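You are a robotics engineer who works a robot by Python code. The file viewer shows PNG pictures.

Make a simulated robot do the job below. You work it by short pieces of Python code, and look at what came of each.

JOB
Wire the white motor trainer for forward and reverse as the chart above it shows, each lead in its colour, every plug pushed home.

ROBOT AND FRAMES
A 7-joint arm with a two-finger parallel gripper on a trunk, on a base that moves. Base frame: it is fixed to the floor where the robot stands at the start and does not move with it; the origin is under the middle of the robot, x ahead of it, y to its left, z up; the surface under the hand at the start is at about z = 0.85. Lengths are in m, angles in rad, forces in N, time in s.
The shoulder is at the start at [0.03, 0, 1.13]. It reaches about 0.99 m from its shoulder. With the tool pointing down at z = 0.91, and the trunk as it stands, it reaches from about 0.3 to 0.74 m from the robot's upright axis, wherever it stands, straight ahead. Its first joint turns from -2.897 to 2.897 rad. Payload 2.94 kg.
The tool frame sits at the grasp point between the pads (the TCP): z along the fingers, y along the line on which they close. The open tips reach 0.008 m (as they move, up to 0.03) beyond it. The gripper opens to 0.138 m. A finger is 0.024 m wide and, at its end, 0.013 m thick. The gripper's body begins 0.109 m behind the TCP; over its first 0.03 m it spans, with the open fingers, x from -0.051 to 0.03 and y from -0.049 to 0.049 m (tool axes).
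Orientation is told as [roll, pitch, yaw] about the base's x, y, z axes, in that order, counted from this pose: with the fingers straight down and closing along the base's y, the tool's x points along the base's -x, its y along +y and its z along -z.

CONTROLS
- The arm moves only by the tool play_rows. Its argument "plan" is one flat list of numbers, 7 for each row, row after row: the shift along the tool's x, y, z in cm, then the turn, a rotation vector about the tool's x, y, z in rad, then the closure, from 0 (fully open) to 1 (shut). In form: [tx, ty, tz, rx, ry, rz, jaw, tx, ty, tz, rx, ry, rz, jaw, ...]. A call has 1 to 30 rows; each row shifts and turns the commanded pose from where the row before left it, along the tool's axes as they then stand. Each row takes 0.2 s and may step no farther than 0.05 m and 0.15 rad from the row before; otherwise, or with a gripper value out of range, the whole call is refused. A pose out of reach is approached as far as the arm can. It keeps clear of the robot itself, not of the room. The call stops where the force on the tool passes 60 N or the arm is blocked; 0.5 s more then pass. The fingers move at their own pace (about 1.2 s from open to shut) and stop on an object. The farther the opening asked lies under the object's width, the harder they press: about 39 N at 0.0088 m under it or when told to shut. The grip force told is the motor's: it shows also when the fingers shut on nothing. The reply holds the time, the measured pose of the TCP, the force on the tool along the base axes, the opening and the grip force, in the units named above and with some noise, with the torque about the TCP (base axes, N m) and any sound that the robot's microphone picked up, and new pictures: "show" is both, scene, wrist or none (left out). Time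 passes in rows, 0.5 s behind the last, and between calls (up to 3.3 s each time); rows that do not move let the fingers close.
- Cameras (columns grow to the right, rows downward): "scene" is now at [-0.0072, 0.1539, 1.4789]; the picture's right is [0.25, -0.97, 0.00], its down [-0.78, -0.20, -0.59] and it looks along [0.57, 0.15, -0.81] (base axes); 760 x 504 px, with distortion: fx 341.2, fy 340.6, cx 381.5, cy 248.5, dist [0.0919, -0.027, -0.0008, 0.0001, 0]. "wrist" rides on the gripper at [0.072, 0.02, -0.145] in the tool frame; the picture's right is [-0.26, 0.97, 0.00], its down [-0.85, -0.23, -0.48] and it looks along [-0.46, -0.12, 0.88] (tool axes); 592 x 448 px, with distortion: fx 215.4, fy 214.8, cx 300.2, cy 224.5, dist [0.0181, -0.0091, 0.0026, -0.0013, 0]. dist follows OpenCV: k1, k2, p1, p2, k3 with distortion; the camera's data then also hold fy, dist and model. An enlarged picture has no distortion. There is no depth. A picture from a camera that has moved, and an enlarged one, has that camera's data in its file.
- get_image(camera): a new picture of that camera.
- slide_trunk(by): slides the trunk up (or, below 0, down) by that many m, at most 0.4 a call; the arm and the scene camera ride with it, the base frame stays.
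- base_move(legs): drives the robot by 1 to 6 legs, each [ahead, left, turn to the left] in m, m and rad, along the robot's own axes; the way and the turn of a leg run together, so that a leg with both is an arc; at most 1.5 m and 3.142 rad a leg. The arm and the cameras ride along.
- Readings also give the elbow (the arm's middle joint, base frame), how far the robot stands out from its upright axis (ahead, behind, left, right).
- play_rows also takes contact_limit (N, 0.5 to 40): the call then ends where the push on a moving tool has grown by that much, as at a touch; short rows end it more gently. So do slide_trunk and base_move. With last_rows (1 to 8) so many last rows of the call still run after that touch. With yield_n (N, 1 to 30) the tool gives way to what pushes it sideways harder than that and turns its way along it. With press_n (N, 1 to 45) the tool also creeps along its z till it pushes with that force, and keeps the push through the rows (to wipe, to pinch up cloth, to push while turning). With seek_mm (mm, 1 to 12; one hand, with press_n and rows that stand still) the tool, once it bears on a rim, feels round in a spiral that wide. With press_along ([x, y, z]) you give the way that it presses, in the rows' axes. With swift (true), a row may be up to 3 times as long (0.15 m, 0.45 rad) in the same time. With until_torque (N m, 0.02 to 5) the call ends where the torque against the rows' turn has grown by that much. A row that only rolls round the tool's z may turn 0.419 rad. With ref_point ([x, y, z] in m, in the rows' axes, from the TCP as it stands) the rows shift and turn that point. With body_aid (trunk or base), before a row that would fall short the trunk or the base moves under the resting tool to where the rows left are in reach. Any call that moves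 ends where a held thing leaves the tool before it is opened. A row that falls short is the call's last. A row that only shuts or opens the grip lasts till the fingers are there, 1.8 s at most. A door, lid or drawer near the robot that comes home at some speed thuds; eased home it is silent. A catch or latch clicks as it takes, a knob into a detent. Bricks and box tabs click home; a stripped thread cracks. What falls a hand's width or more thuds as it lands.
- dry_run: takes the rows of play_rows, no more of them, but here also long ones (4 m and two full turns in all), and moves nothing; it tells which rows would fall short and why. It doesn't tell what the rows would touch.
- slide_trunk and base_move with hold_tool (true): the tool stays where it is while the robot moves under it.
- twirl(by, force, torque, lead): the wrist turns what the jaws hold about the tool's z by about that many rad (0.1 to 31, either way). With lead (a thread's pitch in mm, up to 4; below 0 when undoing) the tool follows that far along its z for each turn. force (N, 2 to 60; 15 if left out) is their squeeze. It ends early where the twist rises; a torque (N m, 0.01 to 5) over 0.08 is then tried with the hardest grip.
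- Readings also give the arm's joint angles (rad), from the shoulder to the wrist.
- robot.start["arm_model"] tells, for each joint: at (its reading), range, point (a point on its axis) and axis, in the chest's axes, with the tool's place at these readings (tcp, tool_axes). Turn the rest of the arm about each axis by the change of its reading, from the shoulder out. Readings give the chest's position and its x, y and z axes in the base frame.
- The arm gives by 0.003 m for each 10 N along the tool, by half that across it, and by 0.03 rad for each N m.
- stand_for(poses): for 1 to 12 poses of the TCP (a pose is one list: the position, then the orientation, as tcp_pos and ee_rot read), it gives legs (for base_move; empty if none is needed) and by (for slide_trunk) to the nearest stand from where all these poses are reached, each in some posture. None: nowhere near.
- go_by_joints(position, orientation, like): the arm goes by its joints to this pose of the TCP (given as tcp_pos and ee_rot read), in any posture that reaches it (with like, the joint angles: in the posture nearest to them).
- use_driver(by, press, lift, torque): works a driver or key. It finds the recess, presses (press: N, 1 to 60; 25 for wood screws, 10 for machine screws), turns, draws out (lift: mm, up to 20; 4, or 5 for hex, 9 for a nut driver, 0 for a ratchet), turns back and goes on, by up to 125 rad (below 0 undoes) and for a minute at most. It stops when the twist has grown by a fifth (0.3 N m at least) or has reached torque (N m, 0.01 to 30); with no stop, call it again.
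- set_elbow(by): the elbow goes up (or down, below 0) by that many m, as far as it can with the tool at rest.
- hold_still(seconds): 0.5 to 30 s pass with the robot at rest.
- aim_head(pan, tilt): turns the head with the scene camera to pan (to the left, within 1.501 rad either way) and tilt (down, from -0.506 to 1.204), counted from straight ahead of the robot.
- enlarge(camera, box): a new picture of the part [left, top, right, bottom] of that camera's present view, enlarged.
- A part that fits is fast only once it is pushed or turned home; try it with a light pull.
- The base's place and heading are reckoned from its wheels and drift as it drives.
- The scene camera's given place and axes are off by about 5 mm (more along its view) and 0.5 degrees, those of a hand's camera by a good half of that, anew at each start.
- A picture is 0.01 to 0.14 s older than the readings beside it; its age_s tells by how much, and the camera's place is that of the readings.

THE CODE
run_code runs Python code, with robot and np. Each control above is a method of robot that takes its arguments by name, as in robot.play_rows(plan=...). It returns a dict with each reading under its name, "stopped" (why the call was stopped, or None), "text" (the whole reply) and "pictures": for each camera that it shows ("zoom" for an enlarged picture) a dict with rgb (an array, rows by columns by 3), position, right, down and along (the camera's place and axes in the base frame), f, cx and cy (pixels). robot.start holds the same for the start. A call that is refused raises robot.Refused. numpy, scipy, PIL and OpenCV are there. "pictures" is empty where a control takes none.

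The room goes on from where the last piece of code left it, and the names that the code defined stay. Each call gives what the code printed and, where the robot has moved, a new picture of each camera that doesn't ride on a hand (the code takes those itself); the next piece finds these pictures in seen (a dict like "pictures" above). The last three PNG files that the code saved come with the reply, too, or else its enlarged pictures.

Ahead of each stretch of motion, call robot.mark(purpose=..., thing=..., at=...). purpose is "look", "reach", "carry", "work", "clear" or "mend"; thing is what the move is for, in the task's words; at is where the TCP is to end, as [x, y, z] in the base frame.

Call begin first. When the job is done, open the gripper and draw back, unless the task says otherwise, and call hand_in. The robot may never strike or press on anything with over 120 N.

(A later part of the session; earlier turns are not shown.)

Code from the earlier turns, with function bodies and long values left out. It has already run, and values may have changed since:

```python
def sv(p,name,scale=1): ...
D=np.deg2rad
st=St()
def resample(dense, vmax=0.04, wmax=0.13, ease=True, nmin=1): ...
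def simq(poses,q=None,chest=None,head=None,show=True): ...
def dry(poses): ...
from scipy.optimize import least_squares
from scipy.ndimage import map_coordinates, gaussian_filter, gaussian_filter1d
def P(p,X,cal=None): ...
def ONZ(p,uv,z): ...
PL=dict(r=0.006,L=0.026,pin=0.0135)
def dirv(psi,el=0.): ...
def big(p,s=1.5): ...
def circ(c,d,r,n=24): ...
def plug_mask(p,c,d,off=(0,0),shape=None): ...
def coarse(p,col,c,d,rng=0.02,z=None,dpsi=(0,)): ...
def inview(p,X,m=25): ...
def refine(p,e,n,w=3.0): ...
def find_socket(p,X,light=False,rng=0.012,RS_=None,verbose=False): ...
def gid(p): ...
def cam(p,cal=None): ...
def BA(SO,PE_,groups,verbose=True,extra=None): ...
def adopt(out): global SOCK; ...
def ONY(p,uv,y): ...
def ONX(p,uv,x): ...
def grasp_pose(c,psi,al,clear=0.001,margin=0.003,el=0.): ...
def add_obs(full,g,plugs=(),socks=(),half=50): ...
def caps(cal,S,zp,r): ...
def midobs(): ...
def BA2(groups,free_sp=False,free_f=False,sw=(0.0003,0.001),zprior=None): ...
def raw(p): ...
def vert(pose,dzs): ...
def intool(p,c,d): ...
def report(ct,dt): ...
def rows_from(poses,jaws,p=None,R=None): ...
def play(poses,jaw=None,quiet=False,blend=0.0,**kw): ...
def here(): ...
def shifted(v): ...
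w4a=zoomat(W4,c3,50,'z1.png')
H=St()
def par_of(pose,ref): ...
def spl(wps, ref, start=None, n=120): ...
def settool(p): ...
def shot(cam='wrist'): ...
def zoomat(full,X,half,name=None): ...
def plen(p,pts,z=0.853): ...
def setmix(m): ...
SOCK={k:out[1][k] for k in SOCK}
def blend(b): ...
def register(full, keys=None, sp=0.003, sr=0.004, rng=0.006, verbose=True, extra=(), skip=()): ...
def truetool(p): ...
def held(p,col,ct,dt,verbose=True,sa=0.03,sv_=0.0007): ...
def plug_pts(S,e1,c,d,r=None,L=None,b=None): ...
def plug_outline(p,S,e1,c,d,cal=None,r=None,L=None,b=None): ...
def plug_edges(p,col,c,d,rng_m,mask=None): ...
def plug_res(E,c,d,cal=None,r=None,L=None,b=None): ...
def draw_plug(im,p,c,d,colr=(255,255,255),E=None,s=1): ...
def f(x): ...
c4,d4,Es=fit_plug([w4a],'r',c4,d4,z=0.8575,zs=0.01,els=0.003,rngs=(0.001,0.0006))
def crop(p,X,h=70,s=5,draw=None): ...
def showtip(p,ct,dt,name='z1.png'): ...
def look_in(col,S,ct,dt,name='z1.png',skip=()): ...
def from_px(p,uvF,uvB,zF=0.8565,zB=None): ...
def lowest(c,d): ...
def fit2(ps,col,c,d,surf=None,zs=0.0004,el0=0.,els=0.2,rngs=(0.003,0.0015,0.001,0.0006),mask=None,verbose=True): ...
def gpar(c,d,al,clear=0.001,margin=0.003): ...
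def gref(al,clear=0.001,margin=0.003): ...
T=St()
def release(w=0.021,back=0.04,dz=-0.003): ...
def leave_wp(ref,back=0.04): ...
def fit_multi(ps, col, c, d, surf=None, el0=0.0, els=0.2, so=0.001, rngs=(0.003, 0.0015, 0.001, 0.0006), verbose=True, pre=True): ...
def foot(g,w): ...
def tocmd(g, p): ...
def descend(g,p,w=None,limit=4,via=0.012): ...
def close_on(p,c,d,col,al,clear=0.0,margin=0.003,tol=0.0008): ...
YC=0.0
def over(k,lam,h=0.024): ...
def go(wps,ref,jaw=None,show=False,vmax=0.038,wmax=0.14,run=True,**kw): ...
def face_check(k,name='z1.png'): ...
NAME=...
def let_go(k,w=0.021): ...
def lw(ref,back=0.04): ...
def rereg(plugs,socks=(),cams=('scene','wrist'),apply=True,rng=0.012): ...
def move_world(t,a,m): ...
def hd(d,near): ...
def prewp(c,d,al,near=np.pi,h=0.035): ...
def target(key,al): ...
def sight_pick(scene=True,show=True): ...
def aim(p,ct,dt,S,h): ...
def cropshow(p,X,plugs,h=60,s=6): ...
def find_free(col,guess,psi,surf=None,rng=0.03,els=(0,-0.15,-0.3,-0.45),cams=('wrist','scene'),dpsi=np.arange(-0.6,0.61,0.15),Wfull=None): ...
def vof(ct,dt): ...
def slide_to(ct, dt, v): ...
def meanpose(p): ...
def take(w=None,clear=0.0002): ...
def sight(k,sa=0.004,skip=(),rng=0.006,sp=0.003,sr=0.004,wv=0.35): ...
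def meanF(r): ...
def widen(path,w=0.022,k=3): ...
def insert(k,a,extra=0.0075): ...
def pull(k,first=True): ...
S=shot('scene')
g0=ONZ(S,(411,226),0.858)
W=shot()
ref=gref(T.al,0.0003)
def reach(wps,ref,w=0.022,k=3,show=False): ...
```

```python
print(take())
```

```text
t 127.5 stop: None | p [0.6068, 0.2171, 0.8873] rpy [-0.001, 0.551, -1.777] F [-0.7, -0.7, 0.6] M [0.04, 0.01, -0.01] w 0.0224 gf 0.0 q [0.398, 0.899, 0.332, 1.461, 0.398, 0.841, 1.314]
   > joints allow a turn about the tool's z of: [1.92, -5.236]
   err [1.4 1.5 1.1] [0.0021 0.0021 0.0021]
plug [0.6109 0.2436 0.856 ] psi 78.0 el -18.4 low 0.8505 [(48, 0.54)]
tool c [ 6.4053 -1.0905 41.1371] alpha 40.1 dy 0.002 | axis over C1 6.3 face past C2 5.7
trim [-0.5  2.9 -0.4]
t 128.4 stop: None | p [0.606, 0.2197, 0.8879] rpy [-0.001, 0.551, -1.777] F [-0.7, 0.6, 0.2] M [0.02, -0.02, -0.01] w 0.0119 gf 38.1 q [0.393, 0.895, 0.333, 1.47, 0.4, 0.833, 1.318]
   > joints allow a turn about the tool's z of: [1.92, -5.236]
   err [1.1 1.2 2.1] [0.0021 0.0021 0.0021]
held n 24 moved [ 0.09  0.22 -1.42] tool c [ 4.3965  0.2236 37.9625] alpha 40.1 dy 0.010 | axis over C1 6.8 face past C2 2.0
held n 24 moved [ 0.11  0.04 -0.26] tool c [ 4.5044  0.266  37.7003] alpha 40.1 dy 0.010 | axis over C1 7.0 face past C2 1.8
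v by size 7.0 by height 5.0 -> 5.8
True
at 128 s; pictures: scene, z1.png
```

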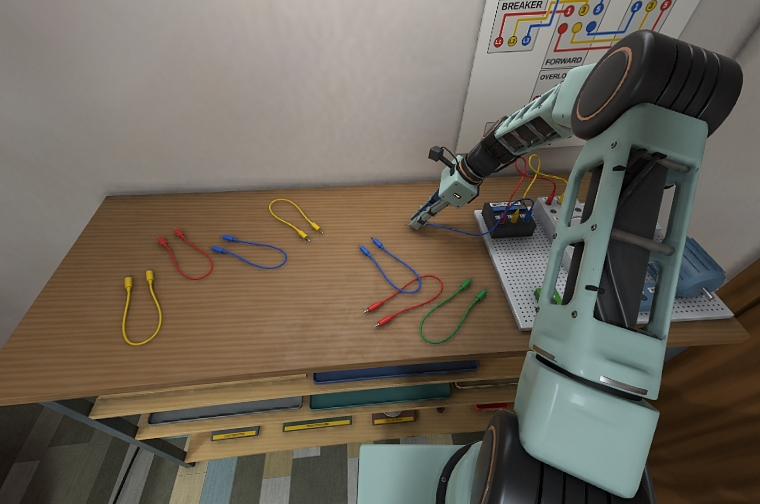

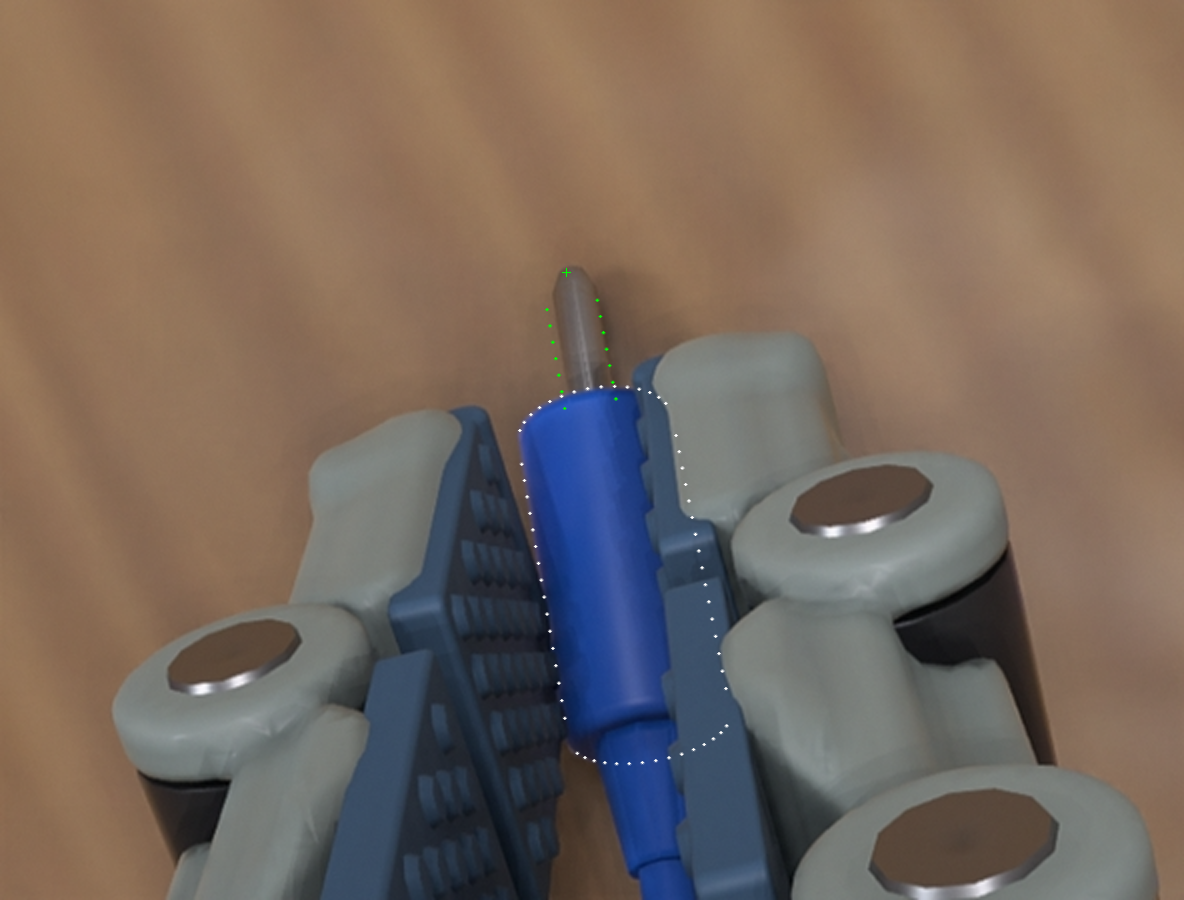

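```python
def apex(p,c,d):
    o,_=cam(p);v=c-o;v/=np.linalg.norm(v);e2=np.cross(d,v);e2/=np.linalg.norm(e2);A=np.arange(0.008,0.0185,0.0001)
    im=gaussian_filter(p['rgb'].astype(np.float32),(0.7,0.7,0))
    def S(l):
        uv=P(p,c+np.outer(A,d)+e2*l);return np.stack([map_coordinates(im[...,k],[uv[:,1],uv[:,0]],order=1) for k in range(3)],-1)
    ce=(S(-0.0003)+S(0)+S(0.0003))/3;ch=np.log((ce[:,0]+5)/(ce[:,2]+5));lum=np.log(ce.mean(1)+5)
    f=ch*2;gr=gaussian_filter1d(f,2,order=1);gr[(A<0.012)|(A>0.0165)]=0;i=np.argmax(gr)
    return P(p,c+d*A[i])[0],A[i],gr[i]*10
def held2(p,col,ct,dt,tip,sa=0.06,sv_=0.001,verbose=True):
    tp,tR=truetool(p);al0=np.arctan2(dt[0],dt[2]);n0=np.array([np.cos(al0),0,-np.sin(al0)]);x=np.zeros(5);o=cam(p)[0]
    def un(x):
        al=al0+x[3]*0.02;d=np.array([np.sin(al),dt[1]+x[4]*0.01,np.cos(al)]);return ct+x[:3]*1e-3,d/np.linalg.norm(d)
    def mask(p_,X,S): return ((X-tp)@tR)[:,1]<0.0015
    for rg in(0.0015,0.001,0.0006):
        c,d=un(x);E=plug_edges(p,col,tp+tR@c,tR@d,rg,mask);ax=P(p,tp+tR@(c+d*0.014))[0]-P(p,tp+tR@c)[0];ax/=np.linalg.norm(ax)
        def f(x):
            c,d=un(x);cw=tp+tR@c;dw=tR@d;v=(cw-o)/np.linalg.norm(cw-o);nn=v-dw*(v@dw);nn/=np.linalg.norm(nn)
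            X=cw+dw*APX-nn*0.0007*np.sign(v@dw)
            return np.r_[plug_res(E,cw,dw)/0.9,(P(p,X)[0]-tip)@ax/0.35,(c[1]-d[1]*0.02-YC)/0.0003,d[1]/0.01,x[3]*0.02/sa,((c-d*0.02)-(ct-dt*0.02))@n0/sv_]
        s=least_squares(f,x,loss='soft_l1',f_scale=1.5);x=s.x
    c,d=un(x)
    if verbose:report(c,d)
    return c,d
APX=0.0136
for nm,p,col,c_,d_ in [('w4a',w4a,'r',*intool(w4a,c4,d4)),('now',H.pic,'b',H.ct,H.dt)]:
    tp,tR=truetool(p);tip,A,g_=apex(p,tp+tR@c_,tR@d_);print(nm,tip,A,g_);report(c_,d_);r_=held2(p,col,c_,d_,tip)
S=shot('scene');zs=zoomat(S,st.p+st.R@H.ct,40)
tp,tR=truetool(H.pic)
sv(np.hstack([cropshow(zs,tp+tR@H.ct,[],70,5),cropshow(zs,tp+tR@H.ct,[(tp+tR@H.ct,tR@H.dt)],70,5)]),'z1.png')
fit2([T.zb],'b',T.c1,T.d1,None,els=1.0);fit2([T.za],'b',T.c1,T.d1,None,els=1.0);
```

```text
w4a [269.5301 135.4564] 0.013699999999999966 0.78903806
tool c [ 7.8899 -0.177  37.277 ] alpha 50.3 dy -0.007 | axis over C1 6.3 face past C2 2.1
tool c [ 7.7871 -0.1768 37.3605] alpha 49.1 dy -0.008 | axis over C1 6.6 face past C2 2.3
now [282.365  134.2628] 0.014399999999999961 0.51819116
tool c [ 4.0322  0.1309 39.0056] alpha 40.1 dy 0.010 | axis over C1 5.8 face past C2 2.5
tool c [ 4.4109  0.1905 38.2031] alpha 41.3 dy 0.013 | axis over C1 6.3 face past C2 1.9
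plug [0.6109 0.2442 0.8542] psi 77.8 el -16.6 low 0.8485 [(48, 0.16)]
plug [0.6107 0.2434 0.8556] psi 78.3 el -19.3 low 0.8500 [(48, 0.11)]
at 128 s; pictures: z1.png
```

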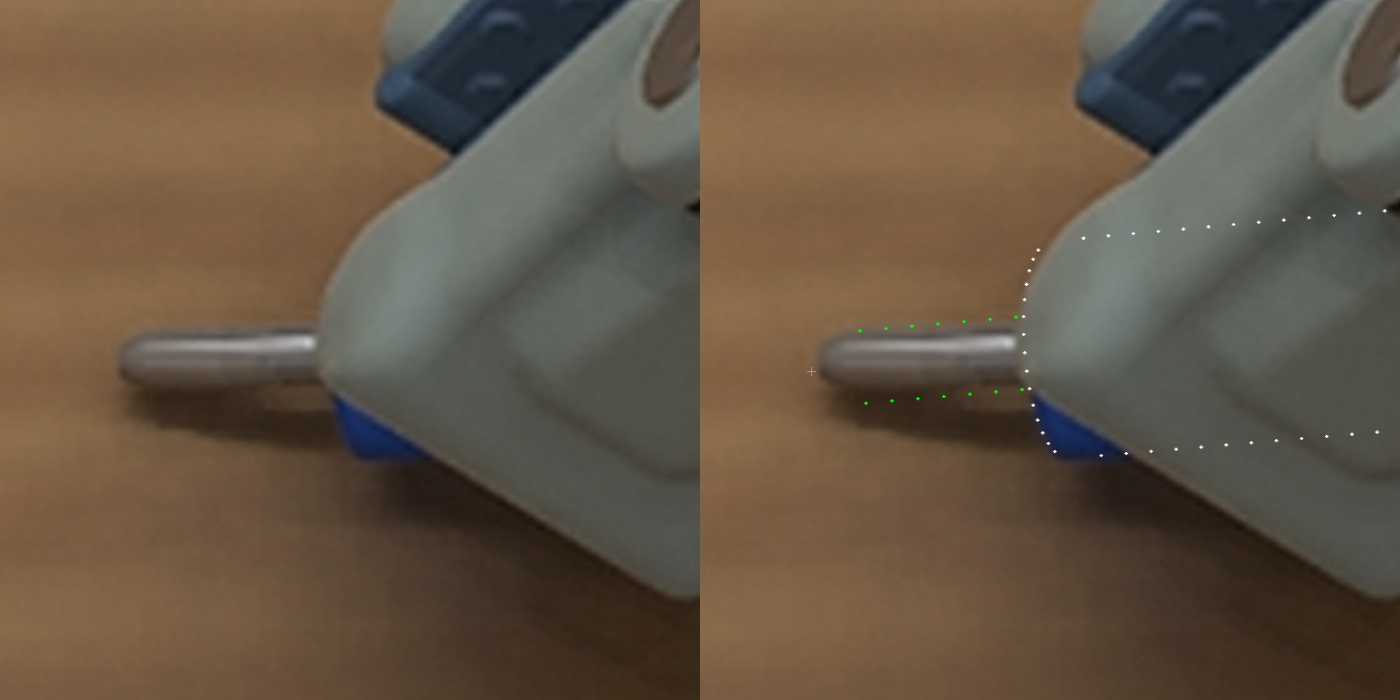

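```python
APX=0.0134
def set_alpha(al,v=None):
    v0=vof(H.ct-H.dt*0.0,H.dt)[0] if v is None else v
    m=H.ct-H.dt*0.018;d=np.array([np.sin(al),H.dt[1],np.cos(al)]);d/=np.linalg.norm(d)
    c,d=held(H.pic,H.col,m+d*0.018,d,sa=0.001);H.ct=slide_to(c,d,v0);H.dt=d;H.al=np.arctan2(d[0],d[2]);report(H.ct,H.dt)
set_alpha(D(43),0.0055)
blend(0.5)
robot.mark(purpose='carry',thing='blue lead to FORWARD 5',at=list(SOCK['F5a']+[-0.02,0,0.05]))
E_=np.pi/2+H.al
r=go([[0.59,0.205,0.92,D(92),D(66)],[0.52,0.11,0.985,D(135),D(92)],[0.475,-0.005,1.0,D(175),D(118)],[0.53,-0.12,0.995,D(191),D(130)],[0.614,-0.162,0.965,D(195),E_],over('F5a',195)],H.ct,show=True)
```

```text
held n 24 moved [-0.24  0.09 -0.02] tool c [ 4.4846  0.2231 38.3796] alpha 43.0 dy 0.019 | axis over C1 5.7 face past C2 1.7
tool c [ 4.4236  0.2056 38.5489] alpha 43.0 dy 0.019 | axis over C1 5.5 face past C2 1.8
rows 23
[0.35 0.86 0.26 1.44 0.42 0.92 1.28] e0.0000 elb [0.29 0.09 1.34] wr [0.582 0.077 1.141]
[0.26 0.74 0.15 1.34 0.22 1.19 1.13] e0.0000 elb [0.27 0.12 1.37] wr [0.595 0.082 1.234]
[0.19 0.58 0.09 1.47 0.04 1.16 0.88] e0.0000 elb [0.24 0.14 1.41] wr [0.56  0.108 1.281]
[ 0.19  0.38  0.05  1.74 -0.09  0.93  0.58] e0.0000 elb [0.17 0.15 1.45] wr [0.489 0.112 1.298]
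[ 0.33  0.18  0.06  2.05 -0.05  0.59  0.09] e0.0000 elb [0.11 0.15 1.48] wr [0.394 0.074 1.293]
[ 0.84  0.18  0.24  2.14  0.67  0.44 -1.18] e0.0000 elb [0.08 0.11 1.48] wr [ 0.32  -0.038  1.265]
[ 1.1   0.5   0.37  1.81  0.78  0.61 -1.61] e0.0000 elb [0.11 0.01 1.43] wr [ 0.345 -0.169  1.232]
[ 1.05  0.82  0.44  1.45  0.59  0.6  -1.5 ] e0.0000 elb [ 0.17 -0.06  1.35] wr [ 0.427 -0.215  1.177]
[ 1.09  0.87  0.53  1.44  0.48  0.56 -1.43] e0.0000 elb [ 0.17 -0.07  1.34] wr [ 0.435 -0.213  1.163]
dry: every row is in reach
t 133.4 stop: None | p [0.6134, -0.1647, 0.962] rpy [0.006, -0.749, 0.248] F [-0.9, -0.4, 0.3] M [0.02, 0.01, -0.01] w 0.0119 gf 39.0 q [1.103, 0.881, 0.56, 1.443, 0.44, 0.546, -1.405]
   > joints allow a turn about the tool's z of: [4.887, -2.618]
   err [-0.9  0.3 -1.9] [ 0.0039  0.0025 -0.0097]
at 133 s; pictures: scene
```

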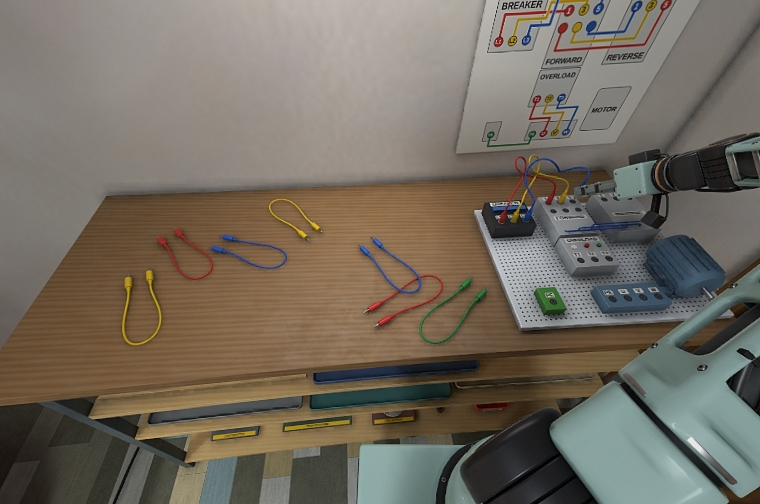

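```python
def lower(k,a):
    robot.mark(purpose='work',thing='push the plug home in '+NAME[k],at=list(a[0]-[0,0,0.016]))
    h=st.cp[2]-a[0][2]+0.002
    return play([(a[0]+np.array([0,0,x-0.002]),a[1]) for x in (max(0.003,h*0.55),0.003)])
a=sight('F5a')
```

```text
reg [ 1.31 -0.76 -1.31 -0.65  0.89 -2.7 ] sd [0.32 0.52 0.19 2.72 1.47 0.66]
    {'F5a': [-0.4, 0.0], 'F1b': [0.1, 0.1], 'F3b': [0.1, 0.0], 'F5b': [-0.2, -0.3], 'R1': [0.4, 0.0], 'R3': [0.1, 0.1], 'R5': [-0.2, 0.0]}
held n 23 moved [-0.1   0.36  0.64] tool c [ 4.3199  0.5701 39.186 ] alpha 42.9 dy 0.060 | axis over C1 5.0 face past C2 2.3
v grasp 5.5 now 5.0; sideways slip 0.44
tip-socket [-1.14  1.48  8.94] tilt [-0.022 -0.004 -0.   ]
at 133 s; pictures: z1.png, w.png
```

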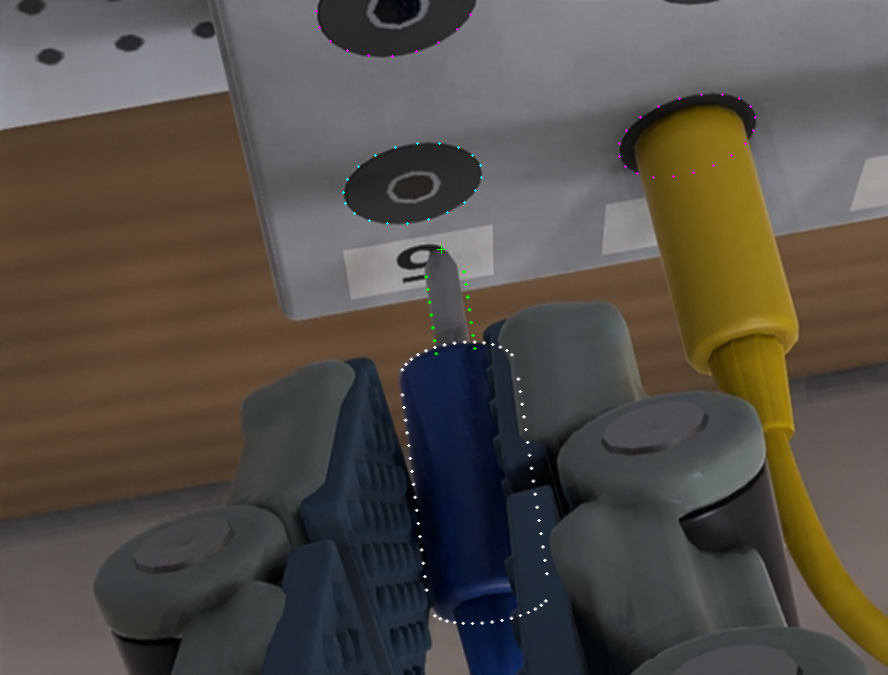

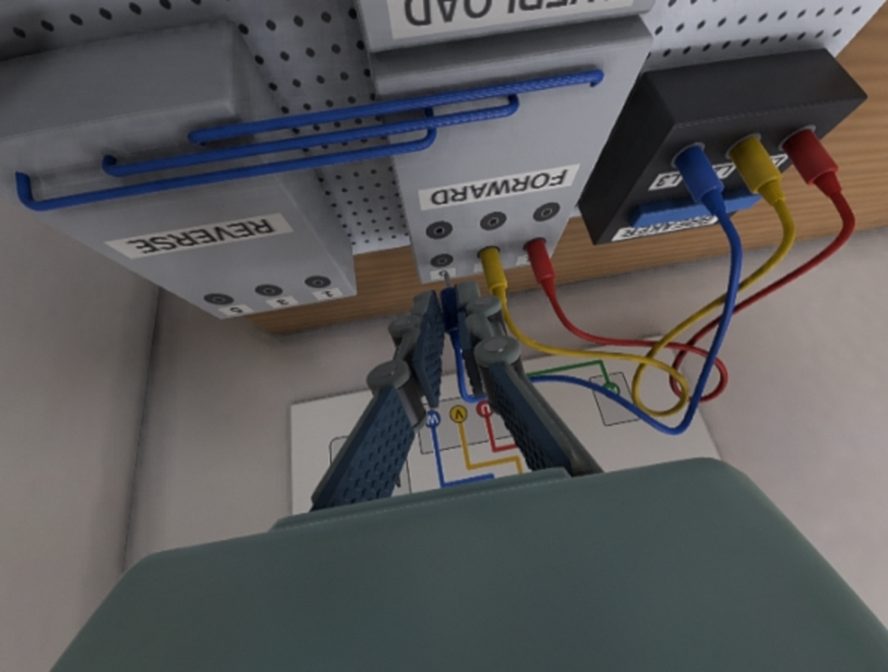

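```python
lower('F5a',a);a=sight('F5a')
def tip_off(k):
    tp,tR=truetool(H.z);return (tp+tR@(H.c2+H.d2*PL['pin'])-SOCK[k])*1e3
```

```text
t 134.2 stop: None | p [0.6135, -0.1635, 0.9571] rpy [-0.027, -0.754, 0.28] F [0.2, 0.2, -1.3] M [0.01, -0.02, 0.02] w 0.0119 gf 39.0 q [1.107, 0.888, 0.569, 1.459, 0.436, 0.511, -1.429]
   > joints allow a turn about the tool's z of: [4.887, -2.618]
   err [-1.8  2.  -0.9] [ 0.0036 -0.0051 -0.0002]
reg [-1.33  0.29 -2.24 -0.27  1.2  -1.95] sd [0.31 0.5  0.18 2.67 1.42 0.63]
    {'F5a': [-0.4, 0.1], 'F1b': [0.2, -0.0], 'F3b': [-0.0, -0.0], 'F5b': [-0.0, -0.0], 'R1': [0.3, 0.1], 'R3': [0.1, 0.1], 'R5': [-0.1, -0.1]}
held n 24 moved [-0.37  0.26  1.38] tool c [ 4.0524  0.4689 39.9324] alpha 42.9 dy 0.064 | axis over C1 4.3 face past C2 2.6
v grasp 5.5 now 4.3; sideways slip 0.42
tip-socket [0.66 0.64 3.25] tilt [0.001 0.005 0.   ]
at 134 s; pictures: scene, z1.png, w.png
```

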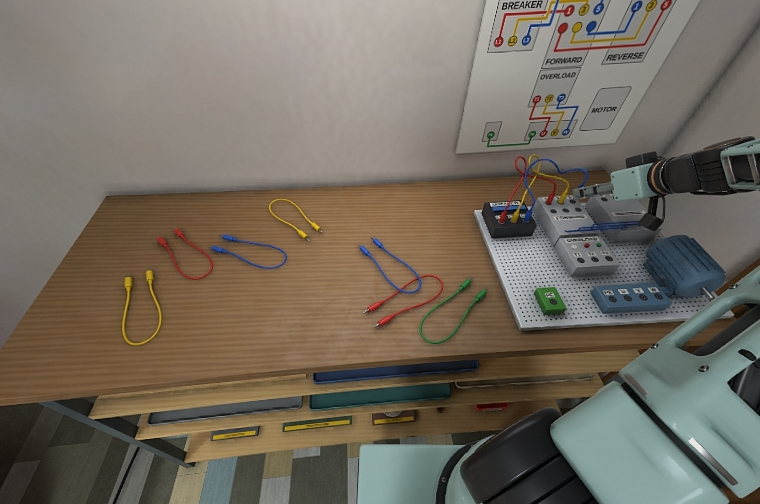

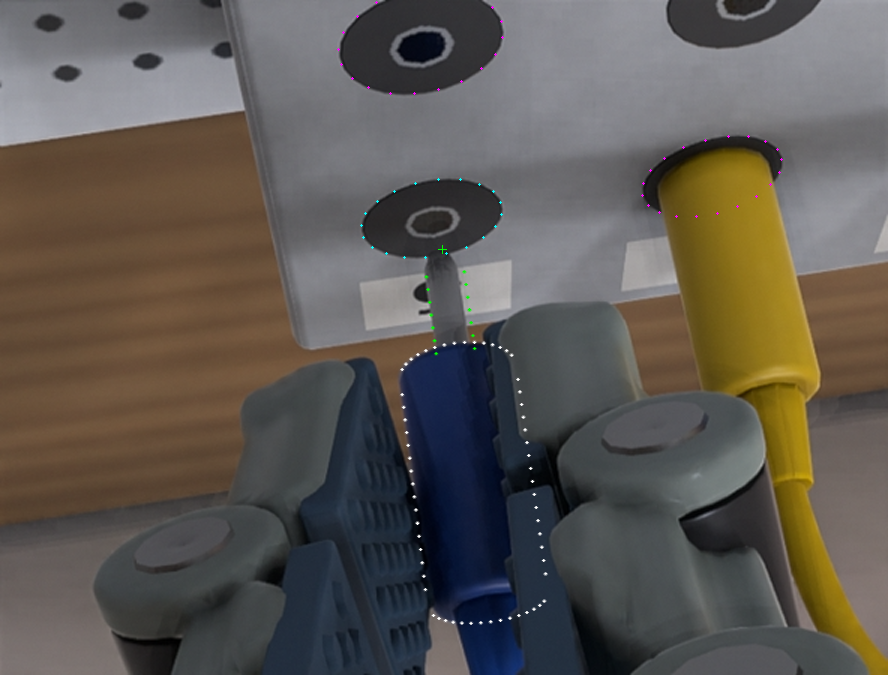

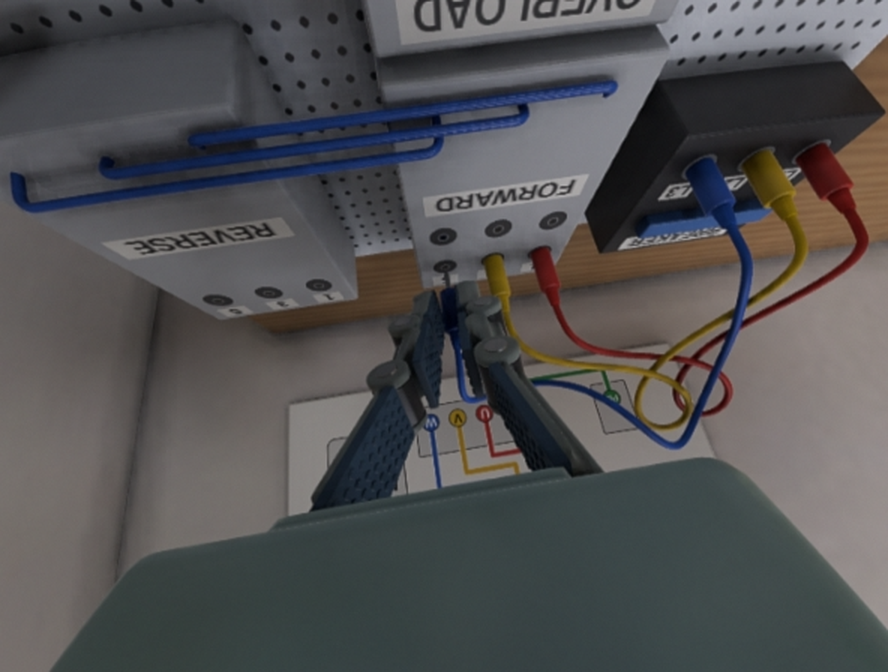

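```python
ok=insert('F5a',a);print(ok)
if ok: print(pull('F5a'))
```

```text
t 135.5 stop: None | p [0.6158, -0.1652, 0.9496] rpy [-0.019, -0.748, 0.276] F [-0.4, 0.9, 3.0] M [0.08, -0.07, 0.03] w 0.0119 gf 38.9 q [1.103, 0.904, 0.564, 1.449, 0.431, 0.515, -1.431]
   > joints allow a turn about the tool's z of: [4.887, -2.618]
   err [1.  1.  0.8] [ 0.0064 -0.0025  0.0012]
t 137.2 stop: None | p [0.615, -0.1649, 0.9401] rpy [-0.02, -0.755, 0.279] F [-4.8, 5.4, 14.3] M [0.21, -0.12, 0.18] w 0.0119 gf 39.0 q [1.108, 0.932, 0.572, 1.445, 0.431, 0.497, -1.45]
   > joints allow a turn about the tool's z of: [4.887, -2.618]
   > heard: snap
   err [-0.8  1.1  6.8] [ 0.0076 -0.0094  0.0036]
held n 24 moved [-0.25 -0.1   0.37] tool c [ 4.0995  0.4527 39.4831] alpha 42.6 dy 0.051 | axis over C1 4.8 face past C2 2.4
face-socket [ 0.72  0.05 -0.42]
True
t 138.1 stop: None | p [0.6151, -0.1656, 0.9386] rpy [-0.017, -0.741, 0.274] F [-2.0, 3.4, -2.1] M [0.08, 0.07, 0.04] w 0.0119 gf 38.7 q [1.098, 0.922, 0.56, 1.443, 0.426, 0.508, -1.433]
   > mean force: [-1.12, 2.28, -1.42]
   > joints allow a turn about the tool's z of: [4.887, -2.618]
   err [-0.7  0.4 -4.1] [0.0059 0.0047 0.0006]
held n 23 moved [ 0.09 -0.04 -0.14] tool c [ 4.4416  0.5074 38.9673] alpha 42.8 dy 0.050 | axis over C1 5.3 face past C2 2.2
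face-socket [ 0.36 -0.   -0.28]
(np.True_, array([-1.12,  2.28, -1.42]))
at 138 s; pictures: scene, z1.png
```

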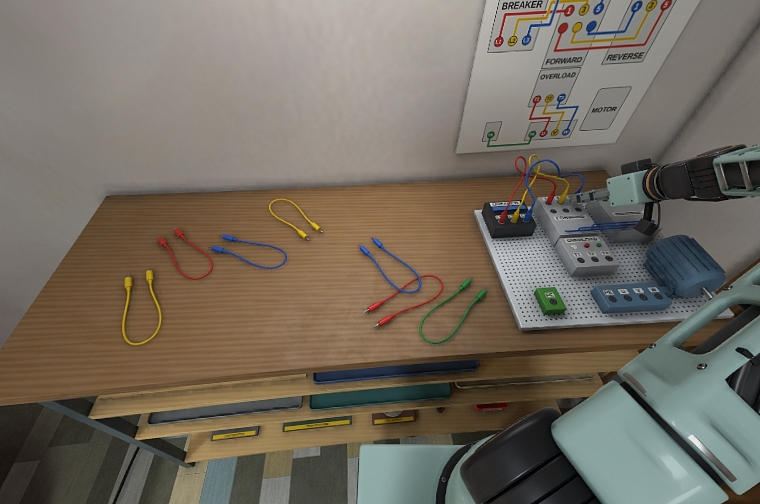

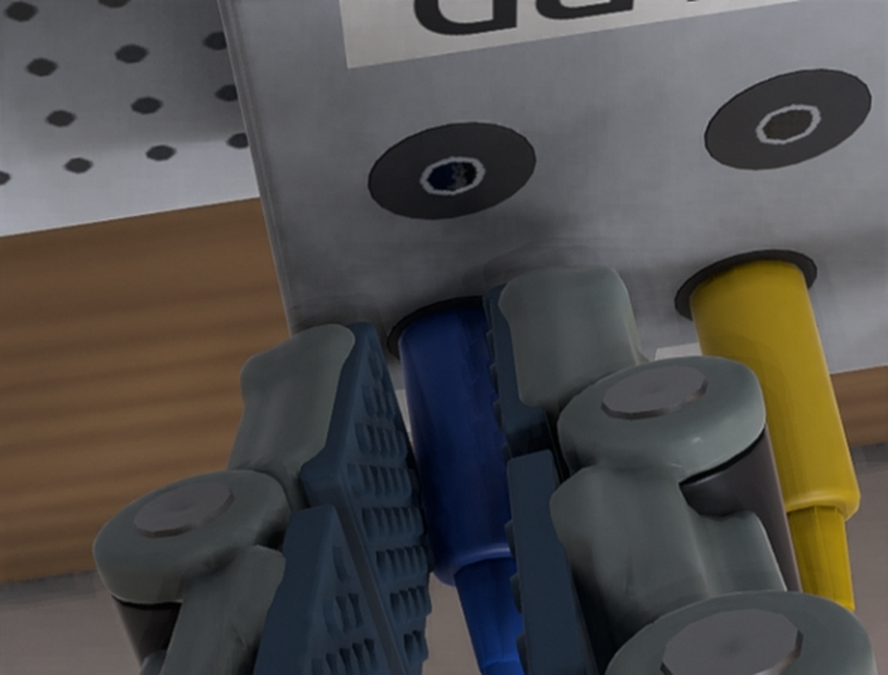

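```python
let_go('F5a',0.0175)
ref=target('Bb1',40)
robot.mark(purpose='reach',thing='first plug of the blue lead from FORWARD 5 to REVERSE 1',at=list(gpar(T.c,T.d,T.al)[0]))
r=reach([lw(ref,0.055),[0.50,-0.10,1.04,D(180),D(112)],[0.49,0.12,1.06,D(115),D(80)],[0.54,0.31,0.97,D(50),D(48)],prewp(T.c,T.d,T.al,D(40))],ref,show=True)
```

```text
rows 28
[ 1.17  0.91  0.64  1.46  0.32  0.51 -1.36] e0.0000 elb [ 0.15 -0.09  1.33] wr [ 0.425 -0.216  1.154]
[ 1.27  0.61  0.66  1.67  0.28  0.61 -1.18] e0.0000 elb [ 0.1  -0.03  1.41] wr [ 0.37  -0.185  1.25 ]
[ 0.94  0.32  0.41  1.73  0.05  0.82 -0.54] e0.0000 elb [0.11 0.07 1.46] wr [ 0.399 -0.082  1.338]
[ 0.63  0.32  0.3   1.65 -0.12  1.05  0.11] e0.0000 elb [0.14 0.11 1.46] wr [0.457 0.001 1.362]
[ 0.44  0.38  0.23  1.54 -0.08  1.25  0.58] e0.0000 elb [0.16 0.12 1.45] wr [0.498 0.049 1.37 ]
[0.34 0.41 0.16 1.5  0.09 1.35 0.94] e0.0000 elb [0.18 0.13 1.45] wr [0.515 0.068 1.365]
[0.3  0.39 0.11 1.6  0.33 1.25 1.22] e0.0000 elb [0.18 0.14 1.45] wr [0.503 0.076 1.337]
[0.26 0.34 0.1  1.84 0.62 0.97 1.36] e0.0000 elb [0.16 0.15 1.46] wr [0.464 0.098 1.285]
[0.29 0.35 0.23 2.14 1.22 0.54 1.12] e0.0000 elb [0.16 0.15 1.46] wr [0.405 0.147 1.201]
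[0.18 0.58 0.21 2.28 2.29 0.57 0.19] e0.0000 elb [0.23 0.15 1.41] wr [0.37  0.184 1.091]
[0.12 0.57 0.14 2.28 2.27 0.6  0.23] e0.0000 elb [0.23 0.16 1.41] wr [0.37  0.184 1.091]
dry: every row is in reach
t 145.1 stop: None | p [0.5328, 0.3161, 0.9135] rpy [-0.002, 0.863, -2.459] F [0.1, 0.2, 0.4] M [0.02, 0.04, 0.0] w 0.0214 gf 0.0 q [0.262, 0.592, 0.302, 2.267, 2.306, 0.531, 0.147]
   > joints allow a turn about the tool's z of: [3.491, -4.712]
   err [ 1.7  1.9 -0.5] [0.0004 0.0016 0.0033]
at 145 s; pictures: scene
```

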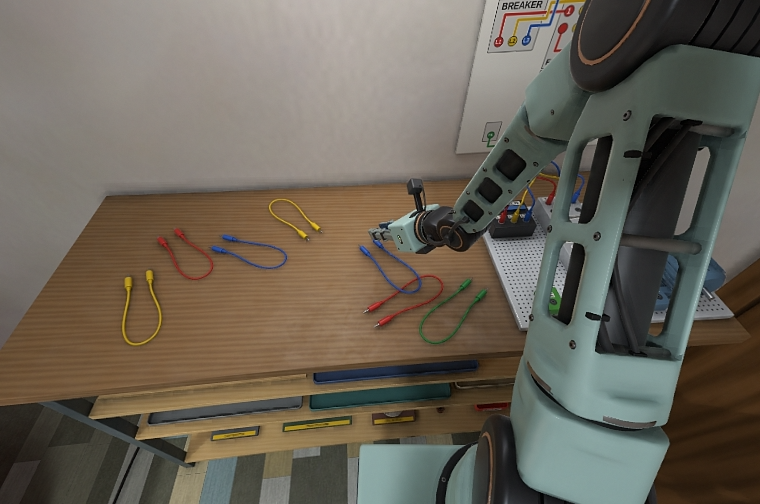

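```python
sight_pick()
```

```text
coarse [-0.7  2.   0. ] 0.89
plug [0.556  0.3365 0.8568] psi 38.7 el -0.1 low 0.8508 [(48, 0.13)] off [[-0.0, -0.0, 0.6]]
at 145 s; pictures: z1.png, w.png
```

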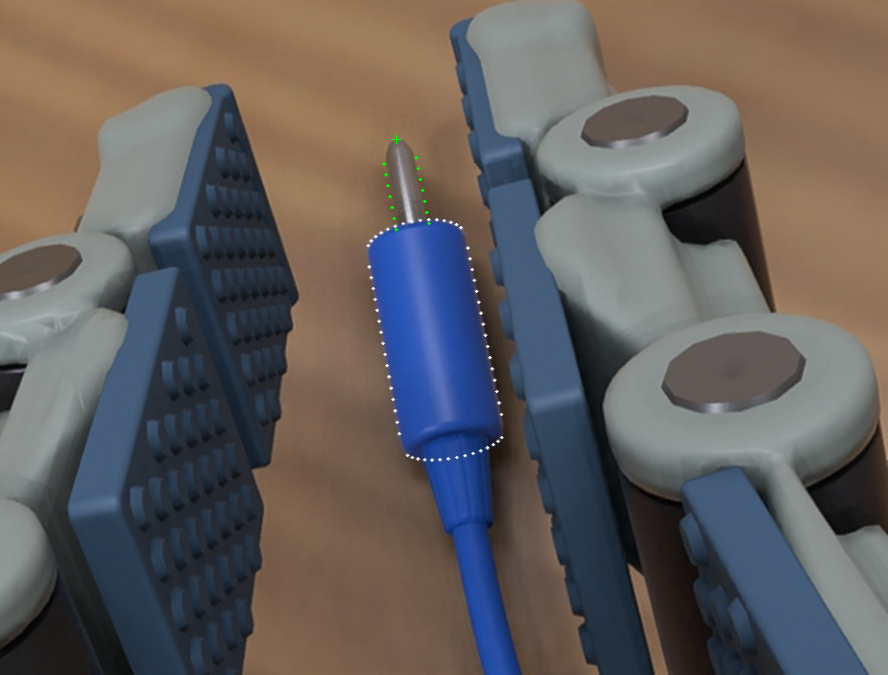

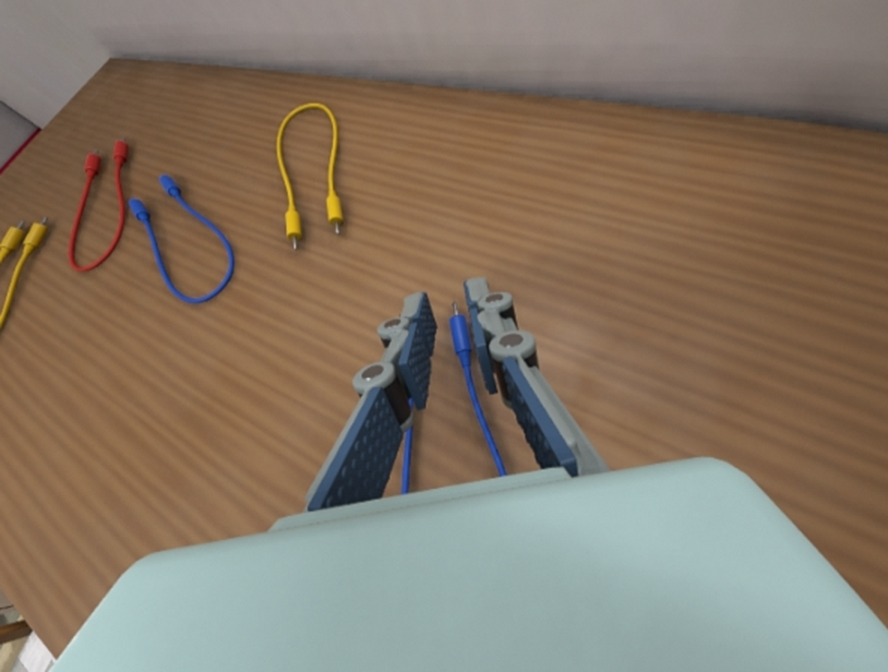

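```python
def alpha_check():
    p=H.pic;tp,tR=truetool(p);tip,A,g_=apex(p,tp+tR@H.ct,tR@H.dt);c,d=held2(p,H.col,H.ct,H.dt,tip,verbose=False)
    print('apex %.1f grad %.2f alpha %.1f -> %.1f'%(A*1e3,g_,np.degrees(H.al),np.degrees(np.arctan2(d[0],d[2]))));return np.arctan2(d[0],d[2])
print(take());alpha_check()
```

```text
t 147.1 stop: None | p [0.5293, 0.3142, 0.878] rpy [0.006, 0.871, -2.464] F [-0.5, -0.5, -0.3] M [0.01, -0.01, 0.01] w 0.0214 gf 0.0 q [0.202, 0.686, 0.232, 2.272, 2.412, 0.628, 0.021]
   > joints allow a turn about the tool's z of: [3.665, -4.712]
   err [ 1.2 -0.3 -0.1] [ 0.001  -0.0002  0.0005]
plug [0.5562 0.3361 0.8564] psi 38.7 el -0.1 low 0.8504 [(48, 0.46)]
tool c [ 5.5301  0.8007 40.6269] alpha 39.9 dy -0.000 | axis over C1 6.0 face past C2 4.8
trim [1.9 0.5 0.2]
t 147.9 stop: None | p [0.5306, 0.3168, 0.8772] rpy [0.006, 0.871, -2.466] F [0.2, -0.1, 0.5] M [-0.01, 0.02, -0.02] w 0.0121 gf 38.8 q [0.199, 0.691, 0.232, 2.265, 2.414, 0.627, 0.021]
   > joints allow a turn about the tool's z of: [3.665, -4.712]
   err [ 0.7  1.8 -1.1] [ 0.001  -0.0002 -0.0015]
held n 24 moved [ 0.86 -0.13 -1.7 ] tool c [ 5.1223 -0.1301 37.6945] alpha 40.0 dy -0.005 | axis over C1 7.5 face past C2 2.2
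held n 24 moved [ 0.15  0.06 -0.38] tool c [ 5.2699 -0.0696 37.3149] alpha 40.0 dy -0.004 | axis over C1 7.9 face past C2 2.0
v by size 7.9 by height 7.0 -> 6.3
True
apex 14.0 grad 0.84 alpha 40.0 -> 40.5
at 148 s; pictures: scene, z1.png
```

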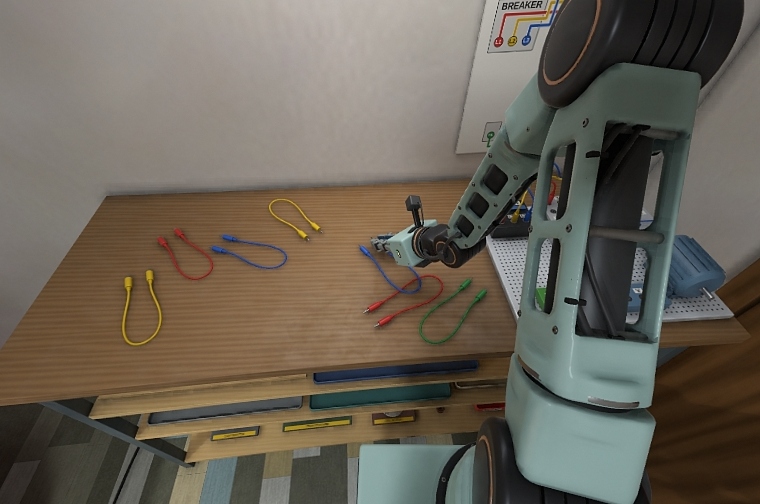

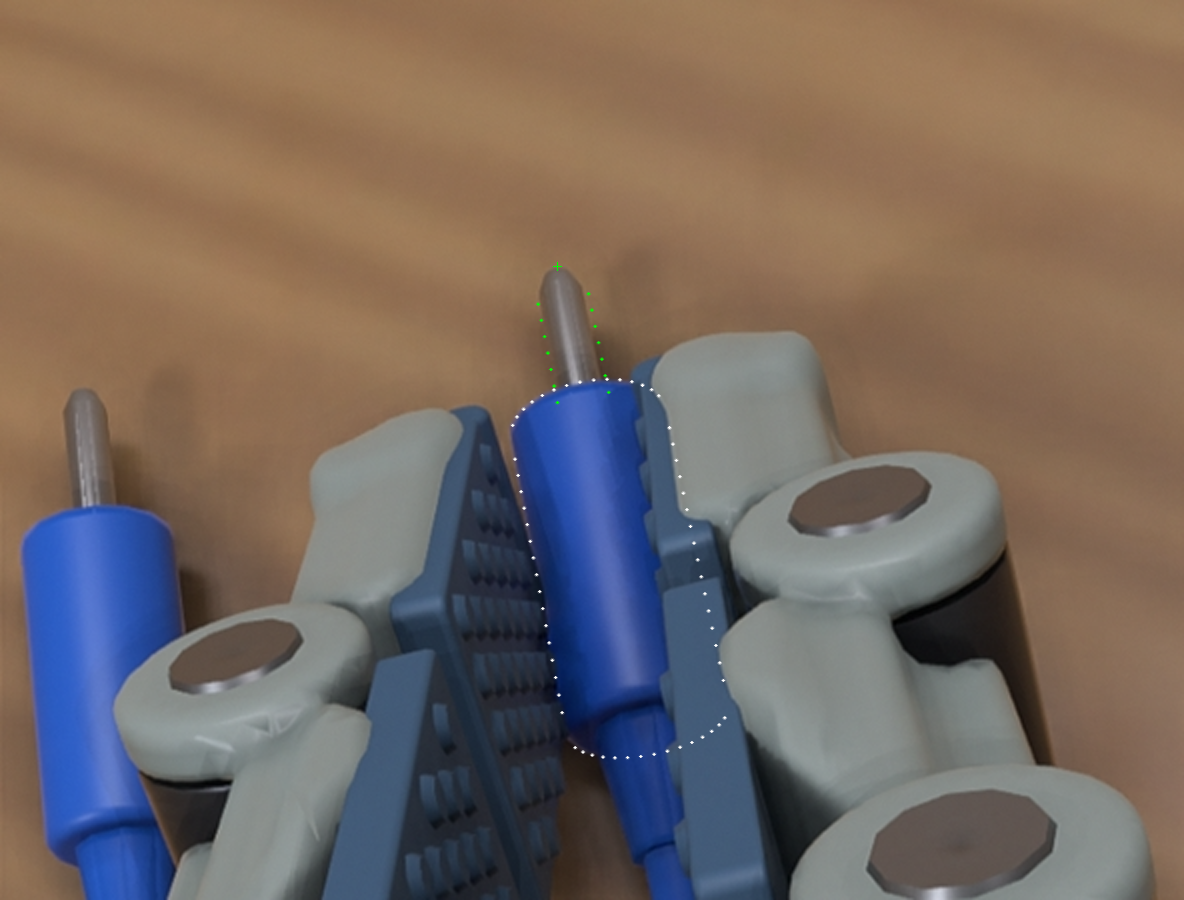

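```python
H.ct=slide_to(H.ct,H.dt,0.0059)
blend(0.4)
robot.mark(purpose='carry',thing='blue lead to FORWARD 5, second socket',at=list(SOCK['F5b']+[-0.02,0,0.05]))
r=go([[0.555,0.335,0.98,D(45),D(47)],[0.52,0.29,1.16,D(95),D(72)],[0.455,0.10,1.205,D(180),D(92)],[0.42,-0.045,1.185,D(232),D(96)]],H.ct,show=True)
```

```text
rows 30
[0.14 0.61 0.18 2.27 2.33 0.6  0.15] e0.0000 elb [0.25 0.15 1.4 ] wr [0.37  0.187 1.077]
[0.33 0.34 0.37 2.15 1.29 0.41 1.19] e0.0000 elb [0.16 0.15 1.46] wr [0.404 0.182 1.209]
[0.16 0.26 0.16 1.77 0.58 0.93 1.72] e0.0000 elb [0.14 0.17 1.47] wr [0.468 0.172 1.343]
[0.09 0.34 0.12 1.41 0.35 1.36 1.63] e0.0000 elb [0.17 0.17 1.46] wr [0.516 0.181 1.43 ]
[0.04 0.4  0.1  1.21 0.2  1.6  1.34] e0.0000 elb [0.18 0.18 1.45] wr [0.535 0.195 1.471]
[0.04 0.37 0.09 1.18 0.08 1.68 0.94] e0.0000 elb [0.18 0.18 1.45] wr [0.524 0.191 1.495]
[ 0.1   0.28  0.08  1.27 -0.    1.64  0.48] e0.0000 elb [0.14 0.17 1.47] wr [0.493 0.164 1.51 ]
[ 0.2   0.18  0.06  1.38 -0.01  1.56 -0.04] e0.0000 elb [0.11 0.16 1.48] wr [0.456 0.115 1.516]
[ 0.33  0.14  0.03  1.43  0.04  1.51 -0.61] e0.0000 elb [0.09 0.16 1.48] wr [0.427 0.05  1.514]
[ 0.49  0.17 -0.    1.42  0.09  1.51 -1.21] e0.0000 elb [0.1  0.14 1.48] wr [ 0.407 -0.028  1.503]
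[ 0.58  0.22  0.01  1.39  0.1   1.53 -1.48] e0.0000 elb [0.11 0.12 1.47] wr [ 0.402 -0.067  1.495]
dry: every row is in reach
t 154.4 stop: None | p [0.4189, -0.0472, 1.2232] rpy [-0.002, -0.107, 0.907] F [-0.9, -0.6, 0.5] M [-0.04, 0.0, 0.01] w 0.0121 gf 39.1 q [0.717, 0.223, 0.182, 1.391, 0.066, 1.517, -1.456]
   > joints allow a turn about the tool's z of: [4.538, -1.571]
   err [-1.1 -2.7 -1.5] [ 0.0006 -0.003  -0.0008]
at 155 s; pictures: scene
```

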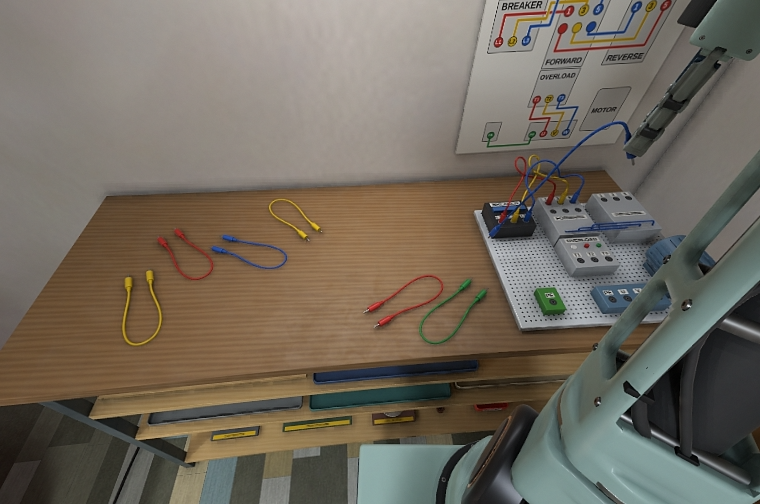

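```python
W=shot();sv(W,'w.png',1.5);S=shot('scene');zs=zoomat(S,np.array([0.47,0.0,0.98]),130,'z1.png');print(st.r['elbow'])
```

```text
[0.1004, 0.1116, 1.4764]
at 158 s; pictures: w.png, z1.png
```

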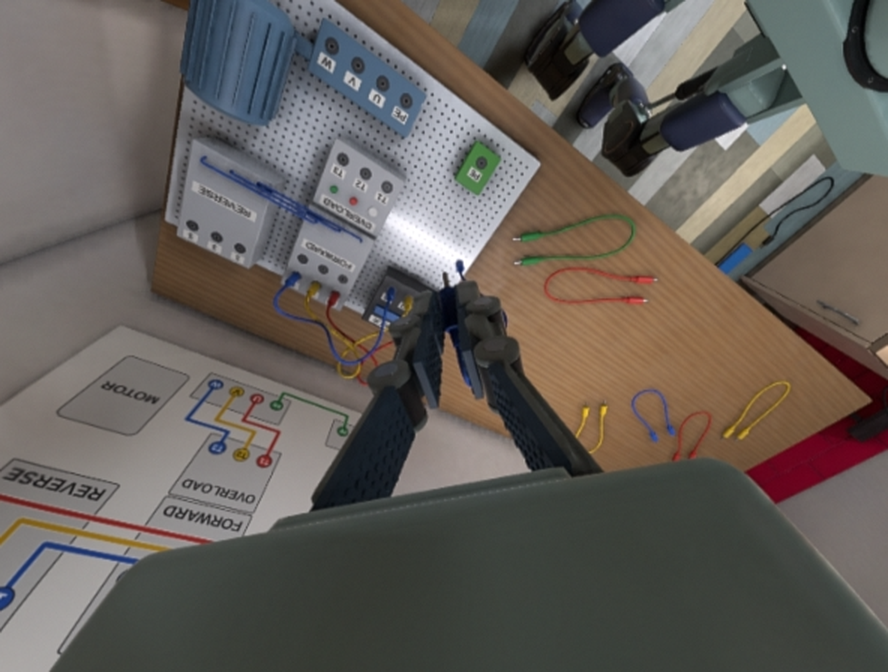

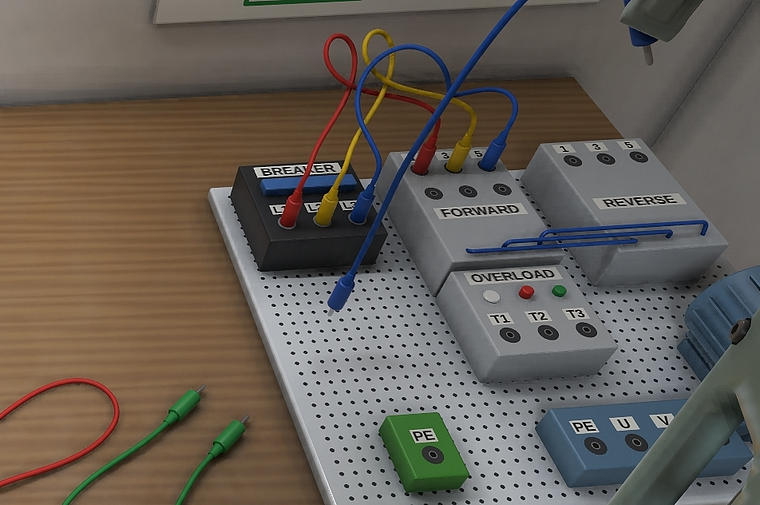

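```python
W=shot();S=shot('scene');zs=zoomat(S,np.array([0.47,0.02,0.92]),63,'z1.png');zw=zoomat(W,(305,180),50,'z2.png')
zm=zoomat(W,(170,50),75,'z3.png')
```

```text
at 159 s; pictures: z1.png, z2.png, z3.png
```

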